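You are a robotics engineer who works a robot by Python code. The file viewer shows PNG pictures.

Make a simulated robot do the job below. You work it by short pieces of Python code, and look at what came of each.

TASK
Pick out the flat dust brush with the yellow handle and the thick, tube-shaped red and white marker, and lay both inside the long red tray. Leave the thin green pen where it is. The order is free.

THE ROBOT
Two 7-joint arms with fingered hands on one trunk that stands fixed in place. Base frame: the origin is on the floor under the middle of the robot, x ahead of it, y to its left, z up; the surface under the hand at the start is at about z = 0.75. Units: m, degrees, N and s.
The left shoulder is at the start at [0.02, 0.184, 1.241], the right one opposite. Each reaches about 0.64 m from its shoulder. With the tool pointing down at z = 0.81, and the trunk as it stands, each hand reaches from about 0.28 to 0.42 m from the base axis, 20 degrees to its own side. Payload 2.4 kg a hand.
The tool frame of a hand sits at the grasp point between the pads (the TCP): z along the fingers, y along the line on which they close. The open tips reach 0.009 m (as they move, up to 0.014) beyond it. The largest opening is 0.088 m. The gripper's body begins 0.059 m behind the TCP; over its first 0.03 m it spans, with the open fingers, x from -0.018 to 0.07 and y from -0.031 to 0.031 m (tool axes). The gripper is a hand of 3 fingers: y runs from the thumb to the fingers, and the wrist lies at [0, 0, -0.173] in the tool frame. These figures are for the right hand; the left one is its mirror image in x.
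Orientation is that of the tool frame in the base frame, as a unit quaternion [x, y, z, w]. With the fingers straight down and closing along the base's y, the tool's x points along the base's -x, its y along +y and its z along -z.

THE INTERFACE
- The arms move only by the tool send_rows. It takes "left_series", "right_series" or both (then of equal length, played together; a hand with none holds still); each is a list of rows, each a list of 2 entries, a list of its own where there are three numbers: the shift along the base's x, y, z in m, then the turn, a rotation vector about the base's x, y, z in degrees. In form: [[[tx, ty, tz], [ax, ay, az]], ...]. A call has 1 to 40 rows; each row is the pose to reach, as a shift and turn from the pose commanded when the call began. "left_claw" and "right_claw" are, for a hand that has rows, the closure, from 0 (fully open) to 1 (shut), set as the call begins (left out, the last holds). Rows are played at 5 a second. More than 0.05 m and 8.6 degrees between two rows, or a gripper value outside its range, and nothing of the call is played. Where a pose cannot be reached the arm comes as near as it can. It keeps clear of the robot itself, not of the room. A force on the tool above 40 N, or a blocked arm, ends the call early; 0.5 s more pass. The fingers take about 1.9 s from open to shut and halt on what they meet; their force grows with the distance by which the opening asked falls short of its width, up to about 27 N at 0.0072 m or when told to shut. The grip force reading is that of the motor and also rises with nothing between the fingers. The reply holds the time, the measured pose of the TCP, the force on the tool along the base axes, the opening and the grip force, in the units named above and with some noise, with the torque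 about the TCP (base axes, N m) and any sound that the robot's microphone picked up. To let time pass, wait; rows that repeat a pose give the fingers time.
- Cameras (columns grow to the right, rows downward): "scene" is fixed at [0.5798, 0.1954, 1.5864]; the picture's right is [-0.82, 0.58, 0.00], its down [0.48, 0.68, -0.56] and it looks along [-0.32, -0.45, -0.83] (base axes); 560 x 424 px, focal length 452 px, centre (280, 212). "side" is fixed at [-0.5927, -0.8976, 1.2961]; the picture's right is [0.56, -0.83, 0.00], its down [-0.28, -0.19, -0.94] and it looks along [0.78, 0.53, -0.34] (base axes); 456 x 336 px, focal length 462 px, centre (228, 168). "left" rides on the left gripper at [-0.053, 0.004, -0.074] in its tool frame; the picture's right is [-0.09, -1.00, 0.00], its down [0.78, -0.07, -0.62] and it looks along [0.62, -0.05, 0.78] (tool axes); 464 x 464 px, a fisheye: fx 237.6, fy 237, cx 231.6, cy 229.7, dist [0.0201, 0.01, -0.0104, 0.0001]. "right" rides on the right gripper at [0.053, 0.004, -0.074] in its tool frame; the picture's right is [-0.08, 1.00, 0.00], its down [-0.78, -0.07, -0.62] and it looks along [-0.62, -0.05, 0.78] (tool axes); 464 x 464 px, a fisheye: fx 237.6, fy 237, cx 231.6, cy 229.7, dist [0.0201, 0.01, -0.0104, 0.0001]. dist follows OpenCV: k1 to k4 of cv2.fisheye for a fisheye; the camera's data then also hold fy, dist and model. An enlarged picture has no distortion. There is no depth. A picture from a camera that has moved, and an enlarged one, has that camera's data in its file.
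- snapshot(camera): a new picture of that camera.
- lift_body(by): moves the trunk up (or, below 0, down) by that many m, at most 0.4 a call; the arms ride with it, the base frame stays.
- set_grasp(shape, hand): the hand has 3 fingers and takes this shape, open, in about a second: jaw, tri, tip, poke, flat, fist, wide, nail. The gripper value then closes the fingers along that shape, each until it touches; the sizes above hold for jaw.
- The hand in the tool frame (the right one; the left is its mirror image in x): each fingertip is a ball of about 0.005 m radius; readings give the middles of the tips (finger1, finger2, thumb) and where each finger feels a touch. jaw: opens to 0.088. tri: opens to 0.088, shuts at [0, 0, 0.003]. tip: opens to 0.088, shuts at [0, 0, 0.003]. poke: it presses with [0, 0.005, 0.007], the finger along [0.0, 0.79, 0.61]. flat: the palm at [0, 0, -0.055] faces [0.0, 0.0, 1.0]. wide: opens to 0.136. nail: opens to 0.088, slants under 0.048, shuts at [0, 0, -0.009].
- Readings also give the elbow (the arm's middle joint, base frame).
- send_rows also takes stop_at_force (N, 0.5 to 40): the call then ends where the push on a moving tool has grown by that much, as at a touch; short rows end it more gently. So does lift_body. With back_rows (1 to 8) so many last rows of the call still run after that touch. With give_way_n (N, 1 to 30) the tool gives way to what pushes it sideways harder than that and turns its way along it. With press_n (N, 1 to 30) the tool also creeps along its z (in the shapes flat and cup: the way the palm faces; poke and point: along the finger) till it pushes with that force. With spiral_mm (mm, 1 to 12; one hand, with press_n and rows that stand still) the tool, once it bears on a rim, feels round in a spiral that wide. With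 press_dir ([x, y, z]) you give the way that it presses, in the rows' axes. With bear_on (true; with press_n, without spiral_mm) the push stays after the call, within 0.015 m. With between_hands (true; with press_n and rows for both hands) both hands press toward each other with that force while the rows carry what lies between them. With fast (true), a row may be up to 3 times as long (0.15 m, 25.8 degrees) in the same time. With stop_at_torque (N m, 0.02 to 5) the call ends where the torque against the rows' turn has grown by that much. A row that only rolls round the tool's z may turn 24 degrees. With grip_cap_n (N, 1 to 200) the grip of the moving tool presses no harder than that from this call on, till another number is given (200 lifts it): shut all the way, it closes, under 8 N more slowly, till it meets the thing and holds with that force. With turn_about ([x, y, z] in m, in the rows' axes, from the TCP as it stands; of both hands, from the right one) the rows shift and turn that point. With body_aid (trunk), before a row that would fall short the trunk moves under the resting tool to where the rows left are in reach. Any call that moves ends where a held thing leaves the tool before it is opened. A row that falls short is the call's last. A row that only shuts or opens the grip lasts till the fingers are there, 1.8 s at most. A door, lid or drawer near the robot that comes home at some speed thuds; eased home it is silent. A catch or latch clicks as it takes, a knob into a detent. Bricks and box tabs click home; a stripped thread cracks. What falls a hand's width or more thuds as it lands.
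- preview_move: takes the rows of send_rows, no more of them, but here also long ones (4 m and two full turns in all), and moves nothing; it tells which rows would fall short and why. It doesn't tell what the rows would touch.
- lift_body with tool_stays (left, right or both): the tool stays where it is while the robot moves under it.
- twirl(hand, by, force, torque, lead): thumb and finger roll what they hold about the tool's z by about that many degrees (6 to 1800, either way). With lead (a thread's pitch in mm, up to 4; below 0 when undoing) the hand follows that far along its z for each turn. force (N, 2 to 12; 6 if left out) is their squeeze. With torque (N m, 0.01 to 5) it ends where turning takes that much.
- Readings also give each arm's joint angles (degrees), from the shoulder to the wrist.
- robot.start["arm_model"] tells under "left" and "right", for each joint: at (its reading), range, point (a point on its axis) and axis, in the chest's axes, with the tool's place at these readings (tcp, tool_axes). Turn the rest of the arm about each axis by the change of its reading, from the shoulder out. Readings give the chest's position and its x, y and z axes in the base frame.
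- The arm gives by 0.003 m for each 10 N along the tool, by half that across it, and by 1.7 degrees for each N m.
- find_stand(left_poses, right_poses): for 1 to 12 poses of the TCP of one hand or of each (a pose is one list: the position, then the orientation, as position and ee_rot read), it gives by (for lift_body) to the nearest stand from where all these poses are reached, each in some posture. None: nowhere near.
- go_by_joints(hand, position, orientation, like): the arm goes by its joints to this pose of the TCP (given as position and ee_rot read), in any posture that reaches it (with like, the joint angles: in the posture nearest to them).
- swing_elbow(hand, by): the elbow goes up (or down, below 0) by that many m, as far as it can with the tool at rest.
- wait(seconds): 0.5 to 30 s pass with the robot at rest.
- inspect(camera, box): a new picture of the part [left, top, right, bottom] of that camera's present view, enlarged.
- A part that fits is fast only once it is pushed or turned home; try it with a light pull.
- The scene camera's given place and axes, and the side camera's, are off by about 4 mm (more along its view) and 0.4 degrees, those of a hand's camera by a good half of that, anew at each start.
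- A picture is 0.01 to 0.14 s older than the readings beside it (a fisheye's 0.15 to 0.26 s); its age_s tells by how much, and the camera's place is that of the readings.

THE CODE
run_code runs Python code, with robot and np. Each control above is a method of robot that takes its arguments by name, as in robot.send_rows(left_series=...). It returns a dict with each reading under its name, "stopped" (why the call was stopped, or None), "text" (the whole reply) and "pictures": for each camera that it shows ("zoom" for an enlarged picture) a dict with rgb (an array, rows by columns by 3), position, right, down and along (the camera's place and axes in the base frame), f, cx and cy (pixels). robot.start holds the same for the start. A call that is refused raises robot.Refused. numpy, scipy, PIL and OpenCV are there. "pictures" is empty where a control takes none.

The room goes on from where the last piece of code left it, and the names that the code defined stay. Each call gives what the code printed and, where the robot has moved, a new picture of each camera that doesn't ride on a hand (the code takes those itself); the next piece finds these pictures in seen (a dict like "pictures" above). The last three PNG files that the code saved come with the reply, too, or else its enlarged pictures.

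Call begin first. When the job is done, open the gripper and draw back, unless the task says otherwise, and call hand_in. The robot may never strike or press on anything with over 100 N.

Request:
begin()

```text
The code runs in /workdir/runs/start0.
time: 0.0
left_position: [0.2267, -0.0162, 0.9516]
left_ee_rot: [0.0, 1.0, 0.0, -0.001]
left_contact_force: [-0.1, -0.6, -0.4]
left_ft_torque: [0.0, 0.03, 0.01]
left_finger_gap: 0.0878
left_grasp_force: 0.1
left_shape: jaw
left_fingertips: [[-0.0079, 0.0497, 0.0022], [0.0082, 0.0493, 0.0026], [-0.0001, -0.0497, 0.0035]]
left_joint angles: [97.9, -0.7, 54.2, 109.7, 85.3, 53.6, 19.4]
left_elbow: [0.2624, 0.1595, 1.2586]
right_position: [0.1089, -0.4524, 1.0043]
right_ee_rot: [0.001, 1.0, 0.0, 0.0]
right_contact_force: [-0.1, -0.7, 0.2]
right_ft_torque: [-0.01, 0.0, 0.0]
right_finger_gap: 0.0884
right_grasp_force: 0.0
right_shape: jaw
right_fingertips: [[0.0084, 0.049, 0.0034], [-0.0074, 0.0486, 0.0038], [0.0006, -0.0497, 0.0028]]
right_joint angles: [122.7, 29.1, -64.8, 116.0, -104.1, 42.0, -42.1]
right_elbow: [0.1933, -0.3219, 1.3374]
trunk travel left (down, up): [-0.454, 0.376]
chest position: [0.0001, -0.0006, 1.2402]
chest axes: [[1.0, 0.0002, -0.0002], [-0.0002, 1.0, 0.0001], [0.0002, -0.0001, 1.0]]
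at 0 s; pictures: scene, side
```

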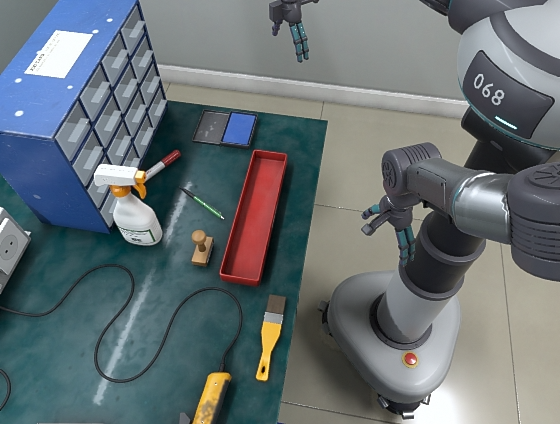

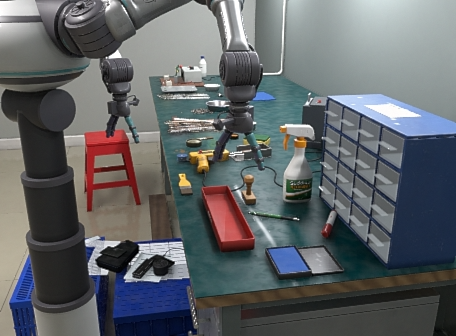

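```python
from PIL import Image
import cv2
print(robot.start.keys())
P0=robot.start['pictures']
for k,v in P0.items():
    print(k,{a:(b if a!='rgb' else b.shape) for a,b in v.items()})
print(robot.start['arm_model'])
z1=robot.inspect(camera='scene',box=[120,100,300,290])
z2=robot.inspect(camera='scene',box=[200,250,340,400])
z3=robot.inspect(camera='side',box=[160,130,360,290])
for i,z in enumerate([z1,z2,z3]):
    p=z['pictures']['zoom']
    print({a:(b if a!='rgb' else b.shape) for a,b in p.items()})
    Image.fromarray(p['rgb']).save(f'z{i}.png')
```

```text
dict_keys(['stopped', 'text', 'time', 'left_position', 'left_ee_rot', 'left_contact_force', 'left_ft_torque', 'left_finger_gap', 'left_grasp_force', 'left_shape', 'left_fingertips', 'left_joint angles', 'left_elbow', 'right_position', 'right_ee_rot', 'right_contact_force', 'right_ft_torque', 'right_finger_gap', 'right_grasp_force', 'right_shape', 'right_fingertips', 'right_joint angles', 'right_elbow', 'trunk travel left (down, up)', 'chest position', 'chest axes', 'pictures', 'arm_model'])
scene {'position': array([0.5798, 0.1954, 1.5864]), 'right': array([-0.8164,  0.5775,  0.    ]), 'down': array([ 0.4799,  0.6784, -0.5564]), 'along': array([-0.3213, -0.4542, -0.8309]), 'f': 451.8, 'cx': 280.0, 'cy': 212.0, 'age_s': 0.128, 'rgb': (424, 560, 3)}
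right {'position': array([ 0.0556, -0.4477,  1.0792]), 'right': array([8.350e-02, 9.965e-01, 5.000e-04]), 'down': array([ 0.7807, -0.0657,  0.6214]), 'along': array([ 0.6192, -0.0514, -0.7835]), 'f': 237.6, 'cx': 231.6, 'cy': 229.7, 'fy': 237.0, 'dist': array([ 0.0201,  0.01  , -0.0104,  0.0001]), 'model': 'fisheye', 'age_s': 0.207, 'rgb': (464, 464, 3)}
left {'position': array([ 0.2781, -0.0098,  1.0259]), 'right': array([ 8.330e-02, -9.965e-01,  2.000e-04]), 'down': array([-0.7812, -0.0652,  0.6208]), 'along': array([-0.6187, -0.052 , -0.784 ]), 'f': 237.6, 'cx': 231.6, 'cy': 229.7, 'fy': 237.0, 'dist': array([ 0.0201,  0.01  , -0.0104,  0.0001]), 'model': 'fisheye', 'age_s': 0.179, 'rgb': (464, 464, 3)}
side {'position': array([-0.5927, -0.8976,  1.2961]), 'right': array([ 0.5621, -0.827 ,  0.    ]), 'down': array([-0.2844, -0.1933, -0.939 ]), 'along': array([ 0.7766,  0.5279, -0.3439]), 'f': 461.6, 'cx': 228.0, 'cy': 168.0, 'age_s': 0.131, 'rgb': (336, 456, 3)}
{'left': {'at': [97.88, -0.7, 54.23, 109.67, 85.28, 53.65, 19.37], 'range': [[-66.0, 170.0], [-23.0, 147.0], [-147.0, 147.0], [2.0, 144.0], [-164.0, 164.0], [-115.0, 115.0], [-172.0, 172.0]], 'point': [[0.0197, 0.1234, 0.0002], [0.0197, 0.1845, 0.0002], [0.0908, 0.1836, 0.0101], [0.2585, 0.1603, 0.0179], [0.2647, 0.0992, -0.0257], [0.2246, -0.0149, -0.1147], [0.2246, -0.0149, -0.1697]], 'axis': [[0.0, -1.0, 0.0001], [-0.1374, 0.0001, 0.9905], [-0.9904, 0.0122, -0.1374], [0.1186, 0.5844, -0.8028], [0.267, 0.7599, 0.5926], [0.9434, -0.3316, 0.0003], [-0.0002, 0.0002, 1.0]], 'slides': [False, False, False, False, False, False, False], 'tcp': [0.2246, -0.015, -0.2878], 'tool_axes': [[-1.0, -0.0001, -0.0002], [-0.0001, 1.0, -0.0002], [0.0002, -0.0002, -1.0]]}, 'right': {'at': [122.73, 29.1, -64.8, 116.03, -104.07,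 42.03, -42.08], 'range': [[-66.0, 170.0], [-23.0, 147.0], [-147.0, 147.0], [2.0, 144.0], [-164.0, 164.0], [-115.0, 115.0], [-172.0, 172.0]], 'point': [[0.0197, -0.123, 0.0003], [0.0197, -0.1841, 0.0003], [0.0725, -0.219, 0.0342], [0.1919, -0.3212, 0.0977], [0.1759, -0.3768, 0.0495], [0.1086, -0.4515, -0.0621], [0.1086, -0.4515, -0.1171]], 'axis': [[0.0, -1.0, 0.0001], [0.5408, -0.0001, -0.8411], [0.735, -0.4862, 0.4726], [0.6635, 0.3719, -0.6492], [-0.4483, -0.4971, -0.7429], [0.7423, -0.6701, 0.0004], [0.0004, -0.0002, -1.0]], 'slides': [False, False, False, False, False, False, False], 'tcp': [0.1086, -0.4515, -0.2351], 'tool_axes': [[-1.0, -0.0002, -0.0004], [-0.0002, 1.0, -0.0002], [0.0004, -0.0002, -1.0]]}}
{'position': array([0.5798, 0.1954, 1.5864]), 'right': array([-0.8164,  0.5775,  0.    ]), 'down': array([ 0.4799,  0.6784, -0.5564]), 'along': array([-0.3213, -0.4542, -0.8309]), 'f': 1008.2, 'cx': 436.2, 'cy': 249.9, 'age_s': 0.128, 'rgb': (424, 560, 3)}
{'position': array([0.5798, 0.1954, 1.5864]), 'right': array([-0.8164,  0.5775,  0.    ]), 'down': array([ 0.4799,  0.6784, -0.5564]), 'along': array([-0.3213, -0.4542, -0.8309]), 'f': 1277.1, 'cx': 308.3, 'cy': -107.4, 'age_s': 0.128, 'rgb': (424, 560, 3)}
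{'position': array([-0.5927, -0.8976,  1.2961]), 'right': array([ 0.5621, -0.827 ,  0.    ]), 'down': array([-0.2844, -0.1933, -0.939 ]), 'along': array([ 0.7766,  0.5279, -0.3439]), 'f': 969.3, 'cx': 160.8, 'cy': 79.8, 'age_s': 0.131, 'rgb': (336, 456, 3)}
at 0 s; pictures: z0.png, z1.png, z2.png
```

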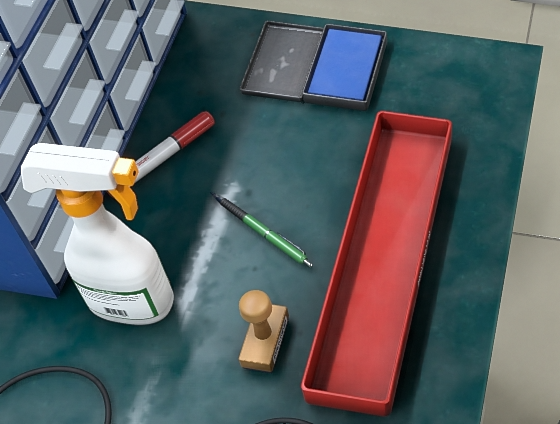

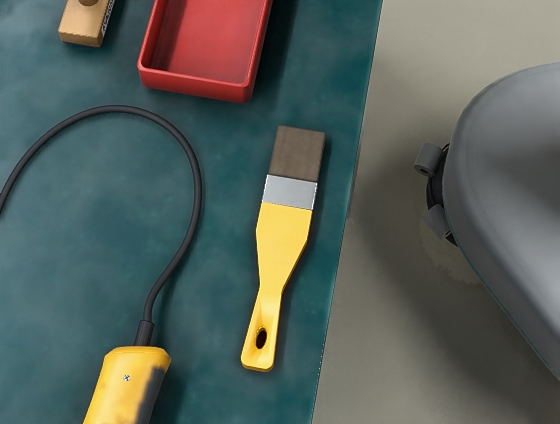

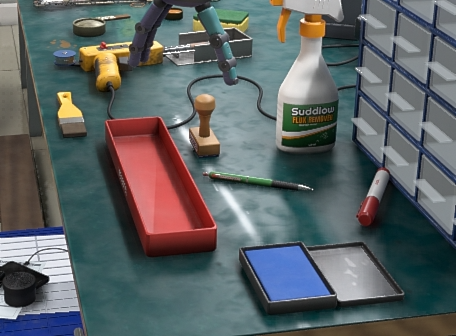

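```python
from scipy.spatial.transform import Rotation as R
def ray(p,u,v):
    if p.get('model')=='fisheye':
        K=np.array([[p['f'],0,p['cx']],[0,p['fy'],p['cy']],[0,0,1.]])
        x,y=cv2.fisheye.undistortPoints(np.array([[[u,v]]],float),K,np.array(p['dist'],float))[0,0]
    else:
        x=(u-p['cx'])/p['f']; y=(v-p['cy'])/p.get('fy',p['f'])
    d=np.array(p['along'])+x*np.array(p['right'])+y*np.array(p['down'])
    return np.array(p['position']),d/np.linalg.norm(d)
def onz(p,u,v,z):
    o,d=ray(p,u,v); return o+d*(z-o[2])/d[2]
def tri(*obs):
    A=np.zeros((3,3));b=np.zeros(3);rs=[]
    for p,u,v in obs:
        o,d=ray(p,u,v);M=np.eye(3)-np.outer(d,d);A+=M;b+=M@o;rs.append((o,M))
    X=np.linalg.solve(A,b)
    return X,[round(float(np.linalg.norm(M@(X-o))),4) for o,M in rs]
def proj(p,X):
    d=np.array(X)-p['position']
    c=np.array([d@p['right'],d@p['down'],d@p['along']])
    if p.get('model')=='fisheye':
        r=np.hypot(c[0],c[1]);th=np.arctan2(r,c[2]);k=p['dist']
        td=th*(1+k[0]*th**2+k[1]*th**4+k[2]*th**6+k[3]*th**8)
        return np.array([p['cx']+p['f']*td*c[0]/r,p['cy']+p['fy']*td*c[1]/r])
    return np.array([p['cx']+p['f']*c[0]/c[2],p['cy']+p.get('fy',p['f'])*c[1]/c[2]])
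np.set_printoptions(precision=4,suppress=True)
a,b,c=[z['pictures']['zoom'] for z in (z1,z2,z3)]
print('tray rim near-left(-y,-x)',tri((a,452,120),(c,146,236)))
print('tray rim (-y,+x)',tri((a,379,112),(c,216,229)))
print('tray rim (+y,+x)',tri((a,302,388),(c,163,117)))
print('tray rim (+y,-x)',tri((a,389,403),(c,106,121)))
print('marker cap end',tri((a,210,117),(c,365,219)))
print('pen tip',tri((a,213,194),(c,314,189)))
print('pen end',tri((a,311,265),(c,204,173)))
print('brush handle end',tri((b,257,369),(c,64,93)))
print('brush bristle end',tri((b,301,129),(c,73,131)))
print('stamp top',tri((a,255,303),(c,205,103)))
print('marker other end', onz(c,385,171,0.76))
for nm,p in [('L',P0['left']),('R',P0['right'])]:
    Image.fromarray(p['rgb']).save(nm+'.png')
```

```text
tray rim near-left(-y,-x) (array([ 0.1593, -0.3685,  0.7811]), [0.0011, 0.0011])
tray rim (-y,+x) (array([ 0.2156, -0.4223,  0.7807]), [0.0012, 0.0012])
tray rim (+y,+x) (array([ 0.449 , -0.1936,  0.7803]), [0.0004, 0.0004])
tray rim (+y,-x) (array([ 0.3938, -0.1367,  0.78  ]), [0.0014, 0.0014])
marker cap end (array([ 0.3604, -0.535 ,  0.7629]), [0.0012, 0.0012])
pen tip (array([ 0.4065, -0.4473,  0.7568]), [0.0002, 0.0002])
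pen end (array([ 0.369 , -0.3125,  0.7578]), [0.0015, 0.0015])
brush handle end (array([0.4908, 0.0183, 0.7578]), [0.0025, 0.0025])
brush bristle end (array([ 0.3761, -0.0948,  0.7615]), [0.0039, 0.0039])
stamp top (array([ 0.4452, -0.2673,  0.8199]), [0.0029, 0.0029])
marker other end [ 0.4985 -0.5027  0.76  ]
at 0 s; pictures: L.png, R.png
```

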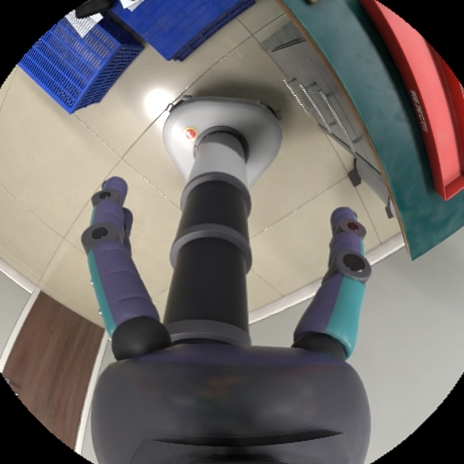

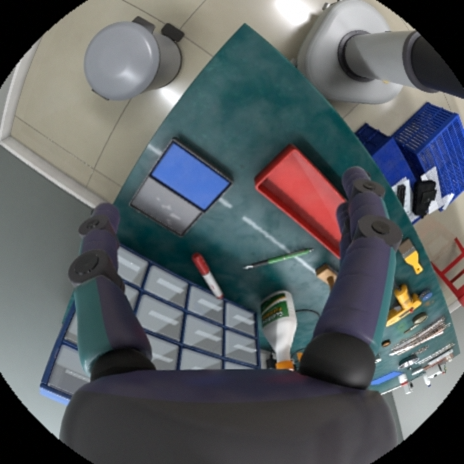

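```python
zs=[robot.inspect(camera='right',box=[160,220,320,380]),robot.inspect(camera='side',box=[300,190,380,250]),robot.inspect(camera='scene',box=[110,125,210,200])]
d,e,f=[z['pictures']['zoom'] for z in zs]
for i,p in enumerate([d,e,f]):
    print({a_:(b_ if a_!='rgb' else b_.shape) for a_,b_ in p.items()})
    Image.fromarray(p['rgb']).resize((p['rgb'].shape[1]*2,p['rgb'].shape[0]*2),Image.LANCZOS).save(f'z{i}.png')
```

```text
{'position': array([ 0.0556, -0.4477,  1.0792]), 'right': array([0.0835, 0.9965, 0.0005]), 'down': array([ 0.7807, -0.0657,  0.6214]), 'along': array([ 0.6192, -0.0514, -0.7835]), 'f': 573.2, 'cx': 205.3, 'cy': 24.4, 'age_s': 0.207, 'rgb': (464, 464, 3)}
{'position': array([-0.5927, -0.8976,  1.2961]), 'right': array([ 0.5621, -0.827 ,  0.    ]), 'down': array([-0.2844, -0.1933, -0.939 ]), 'along': array([ 0.7766,  0.5279, -0.3439]), 'f': 2584.8, 'cx': -399.2, 'cy': -123.2, 'age_s': 0.131, 'rgb': (336, 456, 3)}
{'position': array([0.5798, 0.1954, 1.5864]), 'right': array([-0.8164,  0.5775,  0.    ]), 'down': array([ 0.4799,  0.6784, -0.5564]), 'along': array([-0.3213, -0.4542, -0.8309]), 'f': 2530.0, 'cx': 952.0, 'cy': 489.2, 'age_s': 0.128, 'rgb': (424, 560, 3)}
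at 0 s; pictures: z0.png, z1.png, z2.png
```

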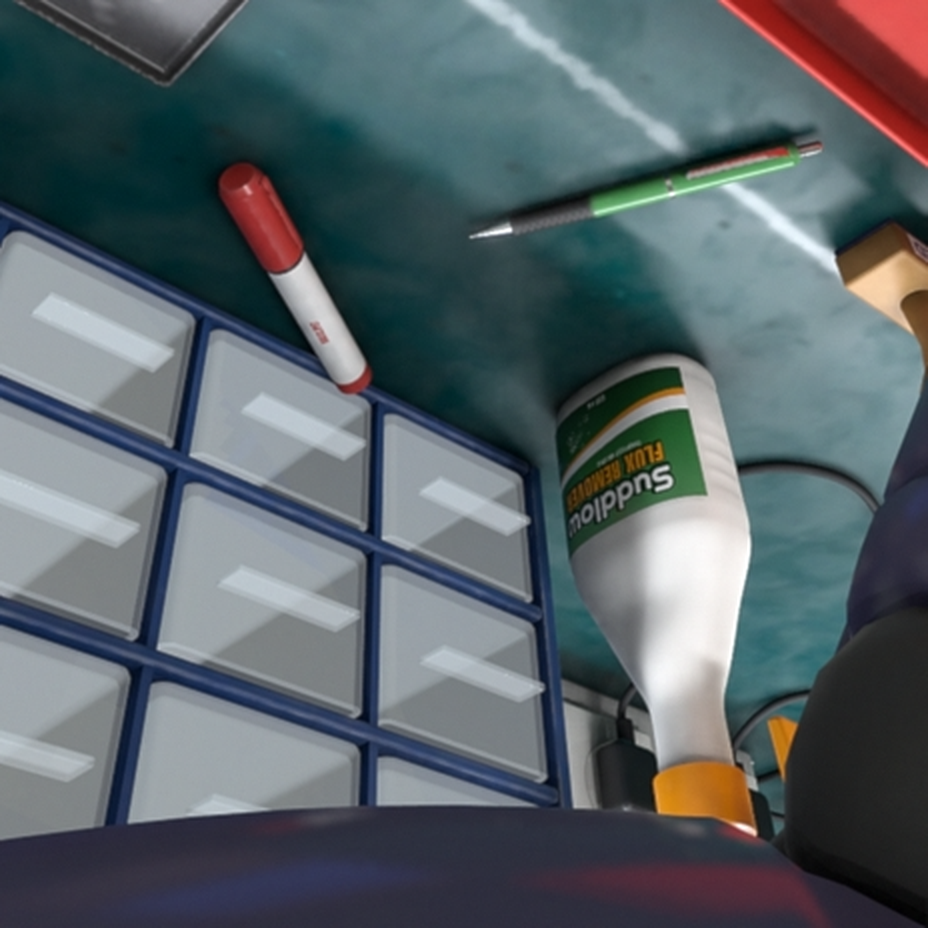

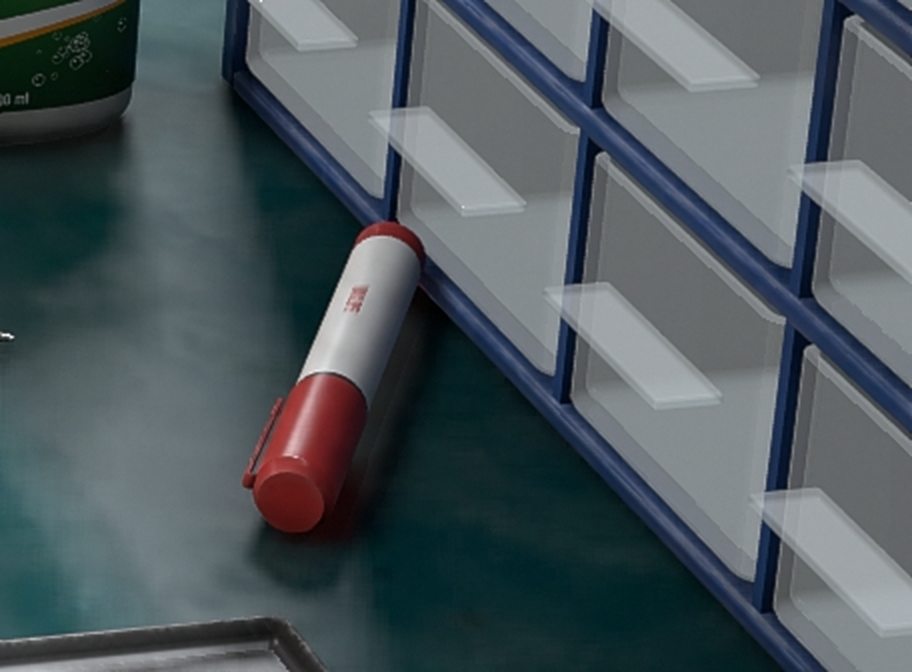

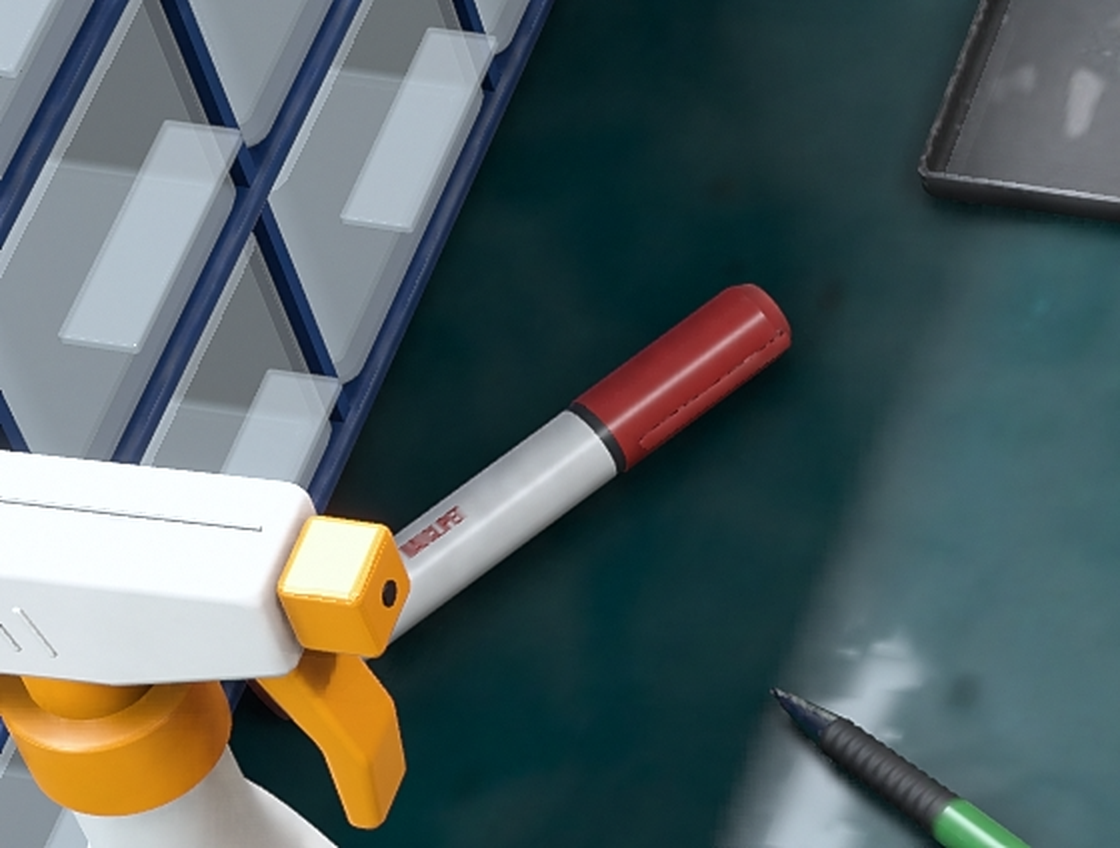

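```python
def h(p,u,v): return (p,u/2,v/2)
print('cap end',tri(h(d,241,180),h(e,291,501),h(f,768,312)))
print('cap joint',tri(h(d,287,260),h(e,333,405),h(f,598,438)))
print('tail',tri(h(d,357,382),h(e,393,250)))
print('pen tip',tri(h(d,471,236),h(e,13,337),h(f,773,691)))
print('cab corner bottom',tri(h(d,535,463),h(e,228,85)))
for u,v in [(535,463),(360,388),(200,305),(0,200)]: print('cab base',onz(d,u/2,v/2,0.75))
for u,v in [(228,85),(420,287),(785,670)]: print('cab base s',onz(e,u/2,v/2,0.75))
for u,v in [(553,0),(330,505)]: print('cab base sc',onz(f,u/2,v/2,0.75))
S=P0['scene'];D=P0['side']
print('cab top corner (+y,front)',tri((S,53,140),(D,327,96)))
print('cab top corner (-y,front)',onz(D,406,137,1.02), onz(D,389,268,0.75))
print('bottle nozzle',tri((S,144,176),(D,281,129)))
print('bottle base',onz(S,140,232,0.75),onz(D,297,198,0.75))
print('handle',tri(h(d,240,411),h(e,465,216)),tri(h(d,30,315),h(e,657,408),h(f,342,217)))
for u,v in [(327,121),(278,420),(168,100)]: print('table',onz(S,u,v,0.75))
for u,v in [(193,141),(252,148),(258,113),(204,109)]: print('pad',onz(S,u,v,0.76))
```

```text
cap end (array([ 0.3609, -0.5365,  0.7632]), [0.0033, 0.0031, 0.0004])
cap joint (array([ 0.4072, -0.526 ,  0.7636]), [0.0032, 0.0026, 0.0006])
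tail (array([ 0.4889, -0.507 ,  0.7653]), [0.0033, 0.0033])
pen tip (array([ 0.4069, -0.4494,  0.758 ]), [0.0033, 0.0034, 0.0007])
cab corner bottom (array([ 0.5747, -0.4278,  0.7571]), [0.0031, 0.0031])
cab base [ 0.5918 -0.4283  0.75  ]
cab base [ 0.5203 -0.5107  0.75  ]
cab base [ 0.453  -0.5749  0.75  ]
cab base [ 0.3804 -0.6433  0.75  ]
cab base s [ 0.583  -0.4228  0.75  ]
cab base s [ 0.4972 -0.5098  0.75  ]
cab base s [ 0.3686 -0.6404  0.75  ]
cab base sc [ 0.353  -0.6598  0.75  ]
cab base sc [ 0.4593 -0.5534  0.75  ]
cab top corner (+y,front) (array([ 0.5885, -0.4206,  1.049 ]), [0.0008, 0.0008])
cab top corner (-y,front) [ 0.4027 -0.6794  1.02  ] [ 0.3163 -0.7005  0.75  ]
bottle nozzle (array([ 0.489 , -0.3385,  0.9672]), [0.0027, 0.0027])
bottle base [ 0.5338 -0.3942  0.75  ] [ 0.543  -0.3693  0.75  ]
handle (array([ 0.4345, -0.5444,  0.8095]), [0.0077, 0.0077]) (array([ 0.4161, -0.6104,  0.7787]), [0.0218, 0.0158, 0.0127])
table [-0.0053 -0.4222  0.75  ]
table [0.5054 0.0843 0.75  ]
table [ 0.2927 -0.7286  0.75  ]
pad [ 0.3136 -0.5516  0.76  ]
pad [ 0.2076 -0.4486  0.76  ]
pad [ 0.1291 -0.5401  0.76  ]
pad [ 0.2354 -0.6333  0.76  ]
at 0 s; pictures: none, as the robot has not moved
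```

```python
AM=robot.start['arm_model']
def fk(side,q,chest=(0,0,1.24)):
    m=AM[side]; Rm=np.eye(3); t=np.zeros(3); pts=[]
    for i in range(7):
        p=np.array(m['point'][i]); ax=np.array(m['axis'][i]); ax=ax/np.linalg.norm(ax)
        pts.append(Rm@p+t+chest)
        Ri=R.from_rotvec(ax*np.radians(q[i]-m['at'][i])).as_matrix()
        t=t+Rm@(p-Ri@p); Rm=Rm@Ri
    T=np.array(m['tool_axes']).T
    return Rm@np.array(m['tcp'])+t+chest, Rm@T, np.array(pts)
def orient(yaw_x,pitch=0,roll=0):
    # tool -x along heading yaw_x; pitch: fingers lean toward heading; roll: fingers lean to right of heading
    return R.from_euler('z',yaw_x,degrees=True)*R.from_euler('x',-roll,degrees=True)*R.from_euler('y',-pitch,degrees=True)*R.from_quat([0,1,0,0])
print(orient(13,30,15).as_matrix())
_,_,pts=fk('right',AM['right']['at']); print(pts, np.linalg.norm(pts[3]-pts[1]),np.linalg.norm(pts[5]-pts[3]))
def pose(p,r): return list(map(float,p))+list(map(float,r.as_quat()))
for pitch,roll in [(20,10),(25,15),(30,15),(35,15),(30,20),(40,10),(40,20),(45,0)]:
    r=orient(13,pitch,roll); p=np.array([0.407,-0.526,0.762]); w=p-0.173*r.as_matrix()[:,2]
    try: o=robot.find_stand(right_poses=[pose(p,r),pose(p+[0,0,0.05],r)]); 
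    except robot.Refused as ex: o={'text':str(ex)}
    print(pitch,roll,w,np.linalg.norm(w[:2]-[0.02,-0.184]),o['text'])
for pitch in (0,10,20):
    r=orient(45,pitch,0);p=np.array([0.425,-0.047,0.757])
    print(pitch,robot.find_stand(right_poses=[pose(p,r),pose([0.36,-0.225,0.76],r)])['text'])
```

```text
[[-0.8147 -0.2173  0.5376]
 [-0.3209  0.9412 -0.1059]
 [-0.483  -0.2588 -0.8365]]
[[ 0.0197 -0.123   1.2403]
 [ 0.0197 -0.1841  1.2403]
 [ 0.0725 -0.219   1.2742]
 [ 0.1919 -0.3212  1.3377]
 [ 0.1759 -0.3768  1.2895]
 [ 0.1086 -0.4515  1.1779]
 [ 0.1086 -0.4515  1.1229]] 0.2406990029061192 0.22238034985133012
20 10 [ 0.343  -0.5118  0.9221] 0.46019843289853285 by: None
25 15 [ 0.3266 -0.5029  0.9134] 0.44240775105667546 by: None
30 15 [ 0.314  -0.5077  0.9067] 0.4372621358066523 by: -0.3
35 15 [ 0.3021 -0.5126  0.8989] 0.4330439949323605 by: -0.3
30 20 [ 0.3112 -0.4955  0.9028] 0.4264295112841589 by: -0.3
40 10 [ 0.2935 -0.5286  0.8925] 0.43992057008876934 by: None
40 20 [ 0.2885 -0.5069  0.8865] 0.419879270682982 by: -0.3
45 0 [ 0.2878 -0.5535  0.8843] 0.4563590885740341 by: None
0 by: -0.3
10 by: -0.3
20 by: -0.3
at 0 s; pictures: scene, side
```

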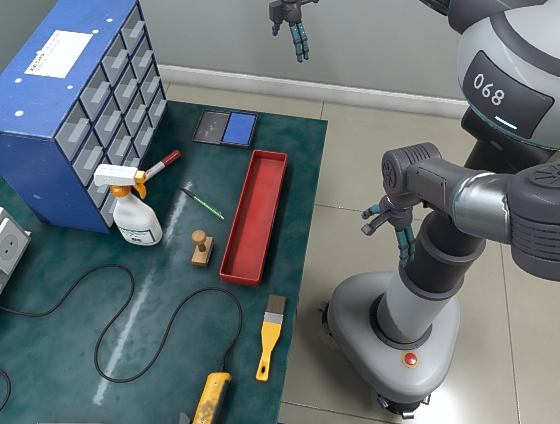

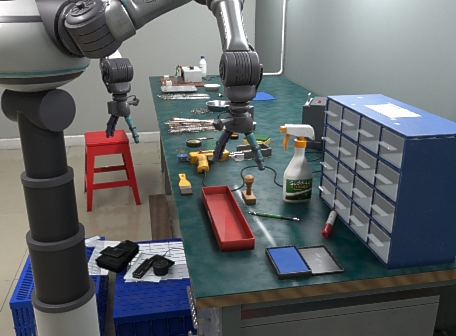

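```python
ST=dict(robot.start)
def upd(o):
    global ST
    for k,v in o.items():
        if k not in('pictures',): ST[k]=v
    return o
def cur(side='right'): return np.array(ST[side+'_position']),R.from_quat(ST[side+'_ee_rot'])
def rows_to(wps,side='right',step=0.02,astep=5,hold=0):
    p0,r0=cur(side); rows=[]; pa,ra=p0,r0
    for p,r in wps:
        p=np.array(p,float); r=ra if r is None else r
        dr=(r*ra.inv()).as_rotvec()
        n=max(1,int(np.ceil(max(np.linalg.norm(p-pa)/step,np.degrees(np.linalg.norm(dr))/astep))))
        for i in range(1,n+1):
            s=i/n; pi=pa+(p-pa)*s; ri=R.from_rotvec(dr*s)*ra
            rows.append([[float(x) for x in pi-p0],[float(x) for x in (ri*r0.inv()).as_rotvec(degrees=True)]])
        pa,ra=p,r
    rows+= [rows[-1]]*hold
    return rows
def show(o,side='right'):
    print('t',o.get('time'),'stopped',o.get('stopped'))
    for k in ['position','ee_rot','contact_force','ft_torque','finger_gap','grasp_force','fingertips','joint angles','elbow']:
        print('  ',k,o.get(side+'_'+k))
    print('   chest',o.get('chest position'))
    for k in o:
        if k not in robot.start: print('  *',k,o[k])
def move(wps,side='right',step=0.02,astep=5,hold=0,claw=None,quiet=False,**kw):
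    rows=rows_to(wps,side,step,astep,hold)
    args={side+'_series':rows}; args.update(kw)
    if claw is not None: args[side+'_claw']=float(claw)
    o=upd(robot.send_rows(**args))
    if not quiet: show(o,side)
    return o
def preview(wps,side='right',step=0.03,astep=7):
    print(robot.preview_move(**{side+'_series':rows_to(wps,side,step,astep)})['text'])
w=[([0.28,0.12,1.0],None),([0.24,0.33,1.05],None)]
preview(w,'left')
o=move(w,'left',step=0.03)
print(o['text'])
```

```text
every row is in reach
left fingertips at the last pose, as now bent (base frame): [[0.246, 0.38, 1.048], [0.23, 0.38, 1.048], [0.238, 0.281, 1.048]]
t 3.3 stopped None
   position [0.2376, 0.3304, 1.0507]
   ee_rot [0.0, 1.0, 0.0, -0.001]
   contact_force [0.2, 0.6, 0.0]
   ft_torque [0.01, -0.03, 0.01]
   finger_gap 0.0878
   grasp_force 0.0
   fingertips [[-0.0079, 0.0497, 0.0022], [0.0082, 0.0493, 0.0026], [-0.0001, -0.0497, 0.0035]]
   joint angles [152.6, 95.5, 26.1, 123.8, 85.2, 91.6, -58.7]
   elbow [0.0373, 0.423, 1.2193]
   chest [0.0001, -0.0005, 1.2402]
  * left joints allow a turn about the tool's z of [110.0, -230.0]
time: 3.3
left_position: [0.2376, 0.3304, 1.0507]
left_ee_rot: [0.0, 1.0, 0.0, -0.001]
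left_contact_force: [0.2, 0.6, 0.0]
left_ft_torque: [0.01, -0.03, 0.01]
left_finger_gap: 0.0878
left_grasp_force: 0.0
left_shape: jaw
left_fingertips: [[-0.0079, 0.0497, 0.0022], [0.0082, 0.0493, 0.0026], [-0.0001, -0.0497, 0.0035]]
left_joint angles: [152.6, 95.5, 26.1, 123.8, 85.2, 91.6, -58.7]
left_elbow: [0.0373, 0.423, 1.2193]
right_position: [0.1091, -0.4524, 1.004]
right_ee_rot: [0.001, 1.0, 0.0, 0.0]
right_contact_force: [0.1, 1.0, -0.6]
right_ft_torque: [-0.02, 0.01, 0.0]
right_finger_gap: 0.0884
right_grasp_force: 0.1
right_shape: jaw
right_fingertips: [[0.0084, 0.049, 0.0034], [-0.0074, 0.0486, 0.0038], [0.0006, -0.0497, 0.0028]]
right_joint angles: [122.6, 29.1, -64.7, 115.9, -104.1, 42.0, -42.0]
right_elbow: [0.1933, -0.3219, 1.3374]
left joints allow a turn about the tool's z of: [110.0, -230.0]
trunk travel left (down, up): [-0.454, 0.376]
chest position: [0.0001, -0.0005, 1.2402]
chest axes: [[1.0, -0.0001, -0.0002], [0.0001, 1.0, 0.0001], [0.0002, -0.0001, 1.0]]
at 3 s; pictures: scene, side
```

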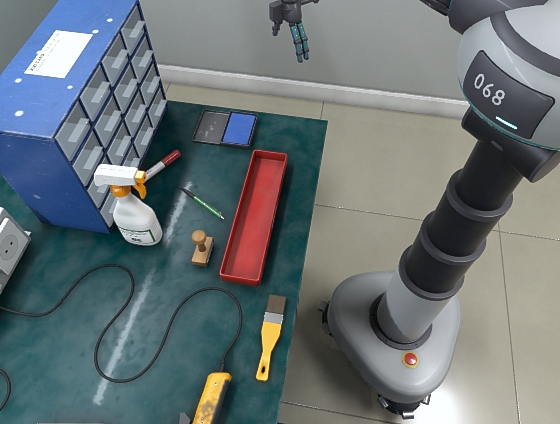

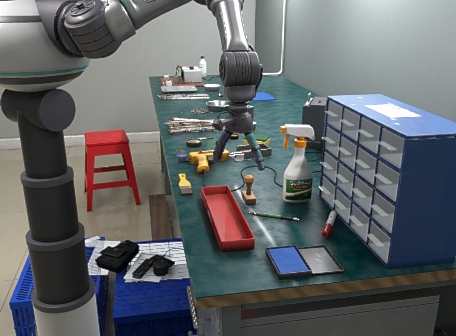

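```python
from scipy.optimize import least_squares
def ik(p,r,chz,q0,side='right',wq=1e-4):
    rng=np.array(AM[side]['range'])
    def fn(q):
        t,Rm,_=fk(side,q,(0,0,chz))
        return np.r_[t-p,0.2*(R.from_matrix(Rm)*r.inv()).as_rotvec(),wq*np.radians(q-q0)]
    s=least_squares(fn,np.clip(q0,rng[:,0]+3,rng[:,1]-3),bounds=(rng[:,0]+2,rng[:,1]-2))
    return s.x,np.linalg.norm(s.fun[:6]),fk(side,s.x,(0,0,chz))[2]
q0=np.array(ST['right_joint angles'])
flip=R.from_euler('z',180,degrees=True)
for chz in (1.0,0.95):
  for pitch,roll in [(30,5),(30,10),(35,10),(30,15),(25,12)]:
    for fl in (0,1):
        r=orient(13,pitch,roll)*(flip if fl else R.identity())
        q,err,pts=ik(np.array([0.398,-0.528,0.762]),r,chz,q0)
        print(chz,pitch,roll,fl,q.round(0),round(err,4),pts[3])
ims=[]
zz=robot.inspect(camera='side',box=[200,85,290,175])['pictures']['zoom'];ims.append(zz['rgb'])
for cl in (0.5,0.7):
    o=upd(robot.send_rows(right_series=[[[0,0,0],[0,0,0]]]*3,right_claw=cl)); show(o)
    zz=robot.inspect(camera='side',box=[200,85,290,175])['pictures']['zoom'];ims.append(zz['rgb'])
Image.fromarray(np.hstack(ims)).save('z0.png')
Image.fromarray(robot.snapshot(camera='right')['pictures']['right']['rgb']).save('z1.png')
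```

```text
1.0 30 5 0 [  81.   46.  -36.   13. -106.   61.    9.] 0.001 [ 0.1707 -0.3658  0.9541]
1.0 30 5 1 [ 82.  52.  24.  13.  11. -56.  15.] 0.001 [ 0.1706 -0.3658  0.9541]
1.0 30 10 0 [ 91.  37. -44.  37. -97.  54.  -8.] 0.0 [ 0.1993 -0.3437  0.9859]
1.0 30 10 1 [ 98.  57.  20.  37.  -2. -39.  15.] 0.0 [ 0.1587 -0.3805  0.9942]
1.0 35 10 0 [ 93.  39. -40.  40. -93.  53. -15.] 0.0 [ 0.1955 -0.3481  0.9889]
1.0 35 10 1 [ 92.  39. -41.  40. -92.  54. 165.] 0.0 [ 0.1961 -0.3474  0.9882]
1.0 30 15 0 [ 96.  34. -43.  47. -95.  47. -18.] 0.0 [ 0.2085 -0.3335  1.002 ]
1.0 30 15 1 [105.  59.  16.  47.  -8. -29.  18.] 0.0 [ 0.1516 -0.3853  1.0089]
1.0 25 12 0 [ 91.  34. -48.  37. -99.  53.  -3.] 0.0 [ 0.2067 -0.3352  0.9876]
1.0 25 12 1 [100.  54.  15.  37.  -6. -39.  22.] 0.0 [ 0.167  -0.3745  0.9998]
0.95 30 5 0 [  97.   39.  -50.   31. -101.   65.    2.] 0.0 [ 0.1925 -0.3516  0.955 ]
0.95 30 5 1 [100.  33. -57.  47. -90.  64. 170.] 0.0127 [ 0.2079 -0.3328  0.97  ]
0.95 30 10 0 [ 103.   35.  -50.   44. -101.   57.   -7.] 0.0 [ 0.2042 -0.3367  0.9752]
0.95 30 10 1 [100.  32. -58.  47. -90.  61. 170.] 0.0025 [ 0.2114 -0.3284  0.9696]
0.95 35 10 0 [105.  37. -46.  47. -98.  56. -14.] 0.0 [ 0.1991 -0.3419  0.9796]
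0.95 35 10 1 [104.  36. -49.  47. -95.  57. 165.] 0.0 [ 0.2015 -0.3395  0.9769]
0.95 30 15 0 [107.  32. -49.  53. -99.  50. -16.] 0.0 [ 0.2101 -0.3261  0.989 ]
0.95 30 15 1 [122.  58.   5.  53. -14. -32.  24.] 0.0 [ 0.142  -0.3866  0.9947]
0.95 25 12 0 [ 102.   32.  -53.   44. -103.   56.   -3.] 0.0 [ 0.2113 -0.3277  0.9748]
0.95 25 12 1 [115.  54.   6.  44. -12. -41.  27.] 0.0 [ 0.1585 -0.3772  0.9876]
t 5.2 stopped None
   position [0.1091, -0.4524, 1.004]
   ee_rot [0.001, 1.0, 0.0, 0.0]
   contact_force [-0.2, -0.5, 0.1]
   ft_torque [0.0, 0.01, -0.03]
   finger_gap 0.0436
   grasp_force 0.1
   fingertips [[0.0079, 0.0266, 0.0034], [-0.0085, 0.0274, 0.0039], [-0.0002, -0.0274, 0.0026]]
   joint angles [122.6, 29.1, -64.7, 115.9, -104.1, 42.0, -42.0]
   elbow [0.1933, -0.3219, 1.3374]
   chest [-0.0, -0.0004, 1.2402]
  * left_mean force [0.0, 0.14, 0.02]
  * right_mean force [-0.04, -0.01, -0.07]
  * right joints allow a turn about the tool's z of [210.0, -170.0]
t 6.7 stopped None
   position [0.1091, -0.4523, 1.004]
   ee_rot [0.001, 1.0, 0.0, 0.0]
   contact_force [-0.1, 0.2, -0.2]
   ft_torque [0.02, -0.01, 0.03]
   finger_gap 0.026
   grasp_force 0.0
   fingertips [[0.0069, 0.0177, 0.0038], [-0.0084, 0.018, 0.0035], [-0.0004, -0.0193, 0.0028]]
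   joint angles [122.6, 29.1, -64.7, 115.9, -104.1, 42.0, -42.0]
   elbow [0.1933, -0.3219, 1.3374]
   chest [-0.0, -0.0004, 1.2402]
  * left_mean force [0.25, -0.26, 0.26]
  * right_mean force [0.16, 0.12, -0.19]
  * right joints allow a turn about the tool's z of [210.0, -170.0]
at 7 s; pictures: scene, side, z0.png, z1.png
```

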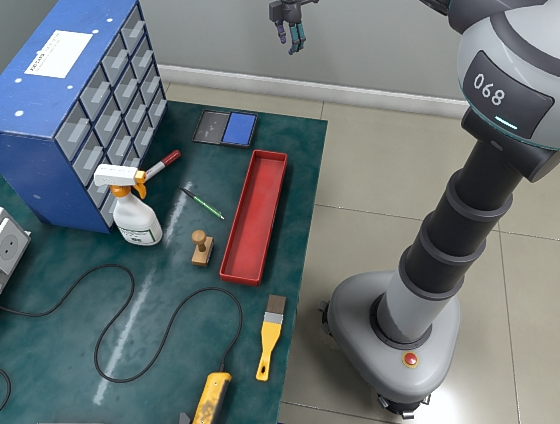

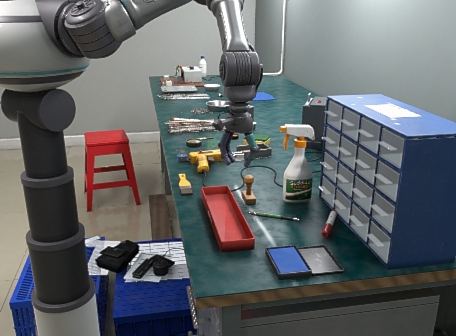

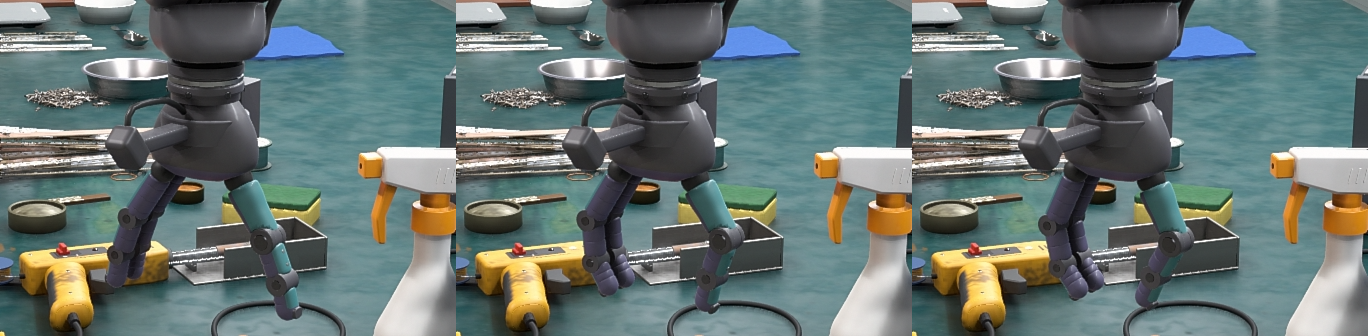

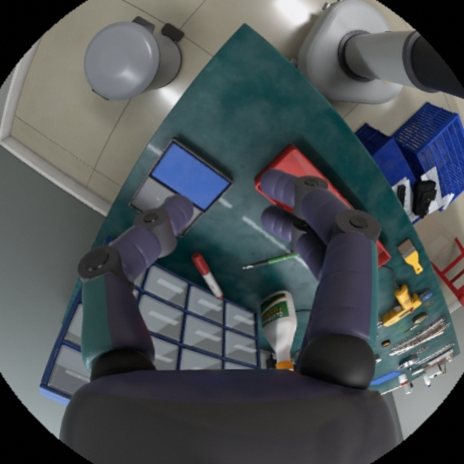

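```python
w=[([0.24,-0.36,1.06],orient(15)),([0.35,-0.12,1.12],orient(45))]
preview(w)
o=move(w,step=0.03,claw=0.3)
o=upd(robot.lift_body(by=-0.12)); show(o)
```

```text
every row is in reach
right fingertips at the last pose, as now bent (base frame): [[0.331, -0.112, 1.118], [0.343, -0.101, 1.118], [0.363, -0.133, 1.119]]
t 10.3 stopped None
   position [0.3487, -0.1188, 1.1209]
   ee_rot [-0.383, 0.924, -0.001, 0.0]
   contact_force [-0.3, 0.6, -0.2]
   ft_torque [0.0, 0.01, 0.0]
   finger_gap 0.059
   grasp_force 0.0
   fingertips [[0.0075, 0.0362, 0.0043], [-0.0075, 0.0356, 0.0049], [-0.0004, -0.037, 0.0032]]
   joint angles [147.0, -23.9, -7.1, 98.7, -149.4, 52.4, 32.5]
   elbow [0.1627, -0.0903, 1.4099]
   chest [-0.0, -0.0001, 1.2399]
  * right joints allow a turn about the tool's z of [140.0, -210.0]
t 12.3 stopped None
   position [0.3501, -0.1188, 1.0024]
   ee_rot [-0.382, 0.924, -0.001, 0.002]
   contact_force [0.6, 0.1, -0.6]
   ft_torque [0.04, 0.04, 0.0]
   finger_gap 0.059
   grasp_force 0.1
   fingertips [[0.0075, 0.0362, 0.0043], [-0.0075, 0.0356, 0.0049], [-0.0004, -0.037, 0.0032]]
   joint angles [147.1, -23.5, -6.6, 98.8, -149.9, 52.1, 32.9]
   elbow [0.1604, -0.093, 1.2926]
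   chest [-0.0006, 0.0007, 1.1201]
at 12 s; pictures: scene, side
```

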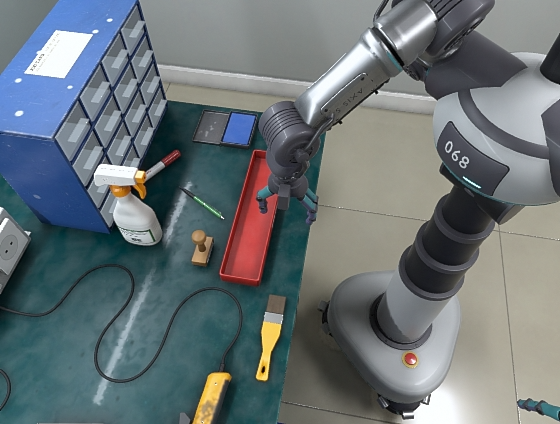

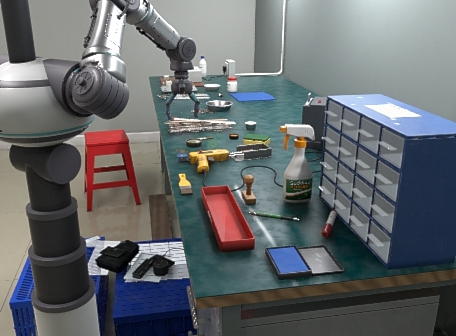

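```python
o=upd(robot.swing_elbow(hand='right',by=-0.04)); show(o)
o=upd(robot.lift_body(by=-0.13)); show(o)
g1=robot.snapshot(camera='right')['pictures']['right']
Image.fromarray(g1['rgb']).resize((928,928),Image.LANCZOS).save('z0.png')
```

```text
t 12.7 stopped None
   position [0.3499, -0.1187, 1.0021]
   ee_rot [-0.382, 0.924, -0.001, 0.002]
   contact_force [0.4, -0.5, -0.1]
   ft_torque [-0.02, -0.01, 0.01]
   finger_gap 0.059
   grasp_force 0.1
   fingertips [[0.0075, 0.0362, 0.0043], [-0.0075, 0.0356, 0.0049], [-0.0004, -0.037, 0.0032]]
   joint angles [147.1, -23.5, -6.6, 98.8, -149.9, 52.1, 32.9]
   elbow [0.1619, -0.0967, 1.2929]
   chest [-0.0007, 0.0008, 1.12]
  * right hand out of reach, approached as far as the arm can row 1
t 14.8 stopped None
   position [0.3496, -0.1186, 0.8728]
   ee_rot [-0.382, 0.924, -0.001, 0.002]
   contact_force [0.2, -0.2, -0.2]
   ft_torque [0.02, 0.02, 0.01]
   finger_gap 0.059
   grasp_force 0.1
   fingertips [[0.0075, 0.0362, 0.0043], [-0.0075, 0.0356, 0.0049], [-0.0004, -0.037, 0.0032]]
   joint angles [147.0, -23.3, -6.6, 98.7, -150.1, 52.1, 33.0]
   elbow [0.1616, -0.0913, 1.165]
   chest [-0.0004, 0.0007, 0.9909]
at 15 s; pictures: scene, side, z0.png
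```

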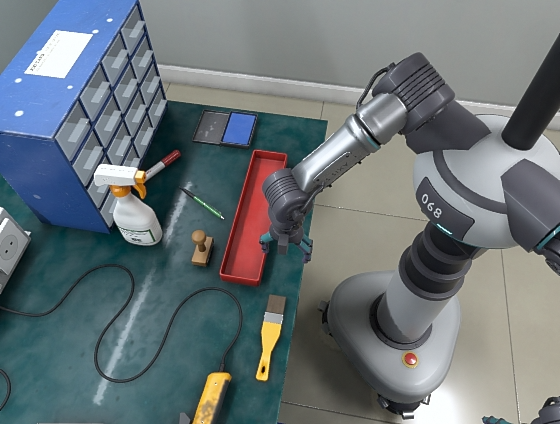

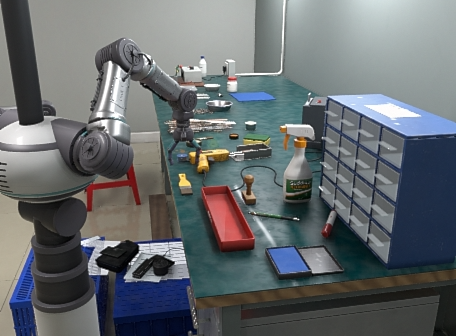

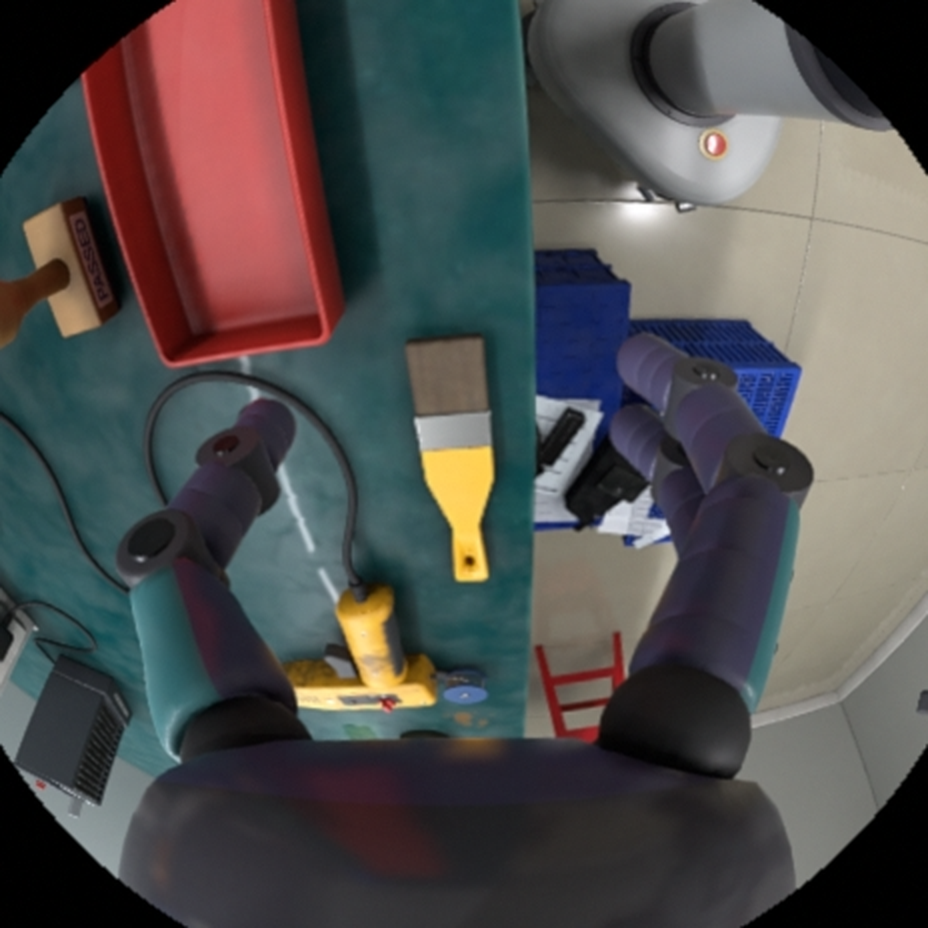

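```python
def zoom(cam,box,name=None,k=2):
    p=robot.inspect(camera=cam,box=[int(x) for x in box])['pictures']['zoom']
    if name: Image.fromarray(p['rgb']).resize((p['rgb'].shape[1]*k,p['rgb'].shape[0]*k),Image.LANCZOS).save(name+'.png')
    return p
b1=zoom('right',[155,155,305,305],'z0')
b2=zoom('side',[155,160,215,205],'z1')
b3=zoom('scene',[215,288,335,388],'z2')
```

```text
at 15 s; pictures: z0.png, z1.png, z2.png
```

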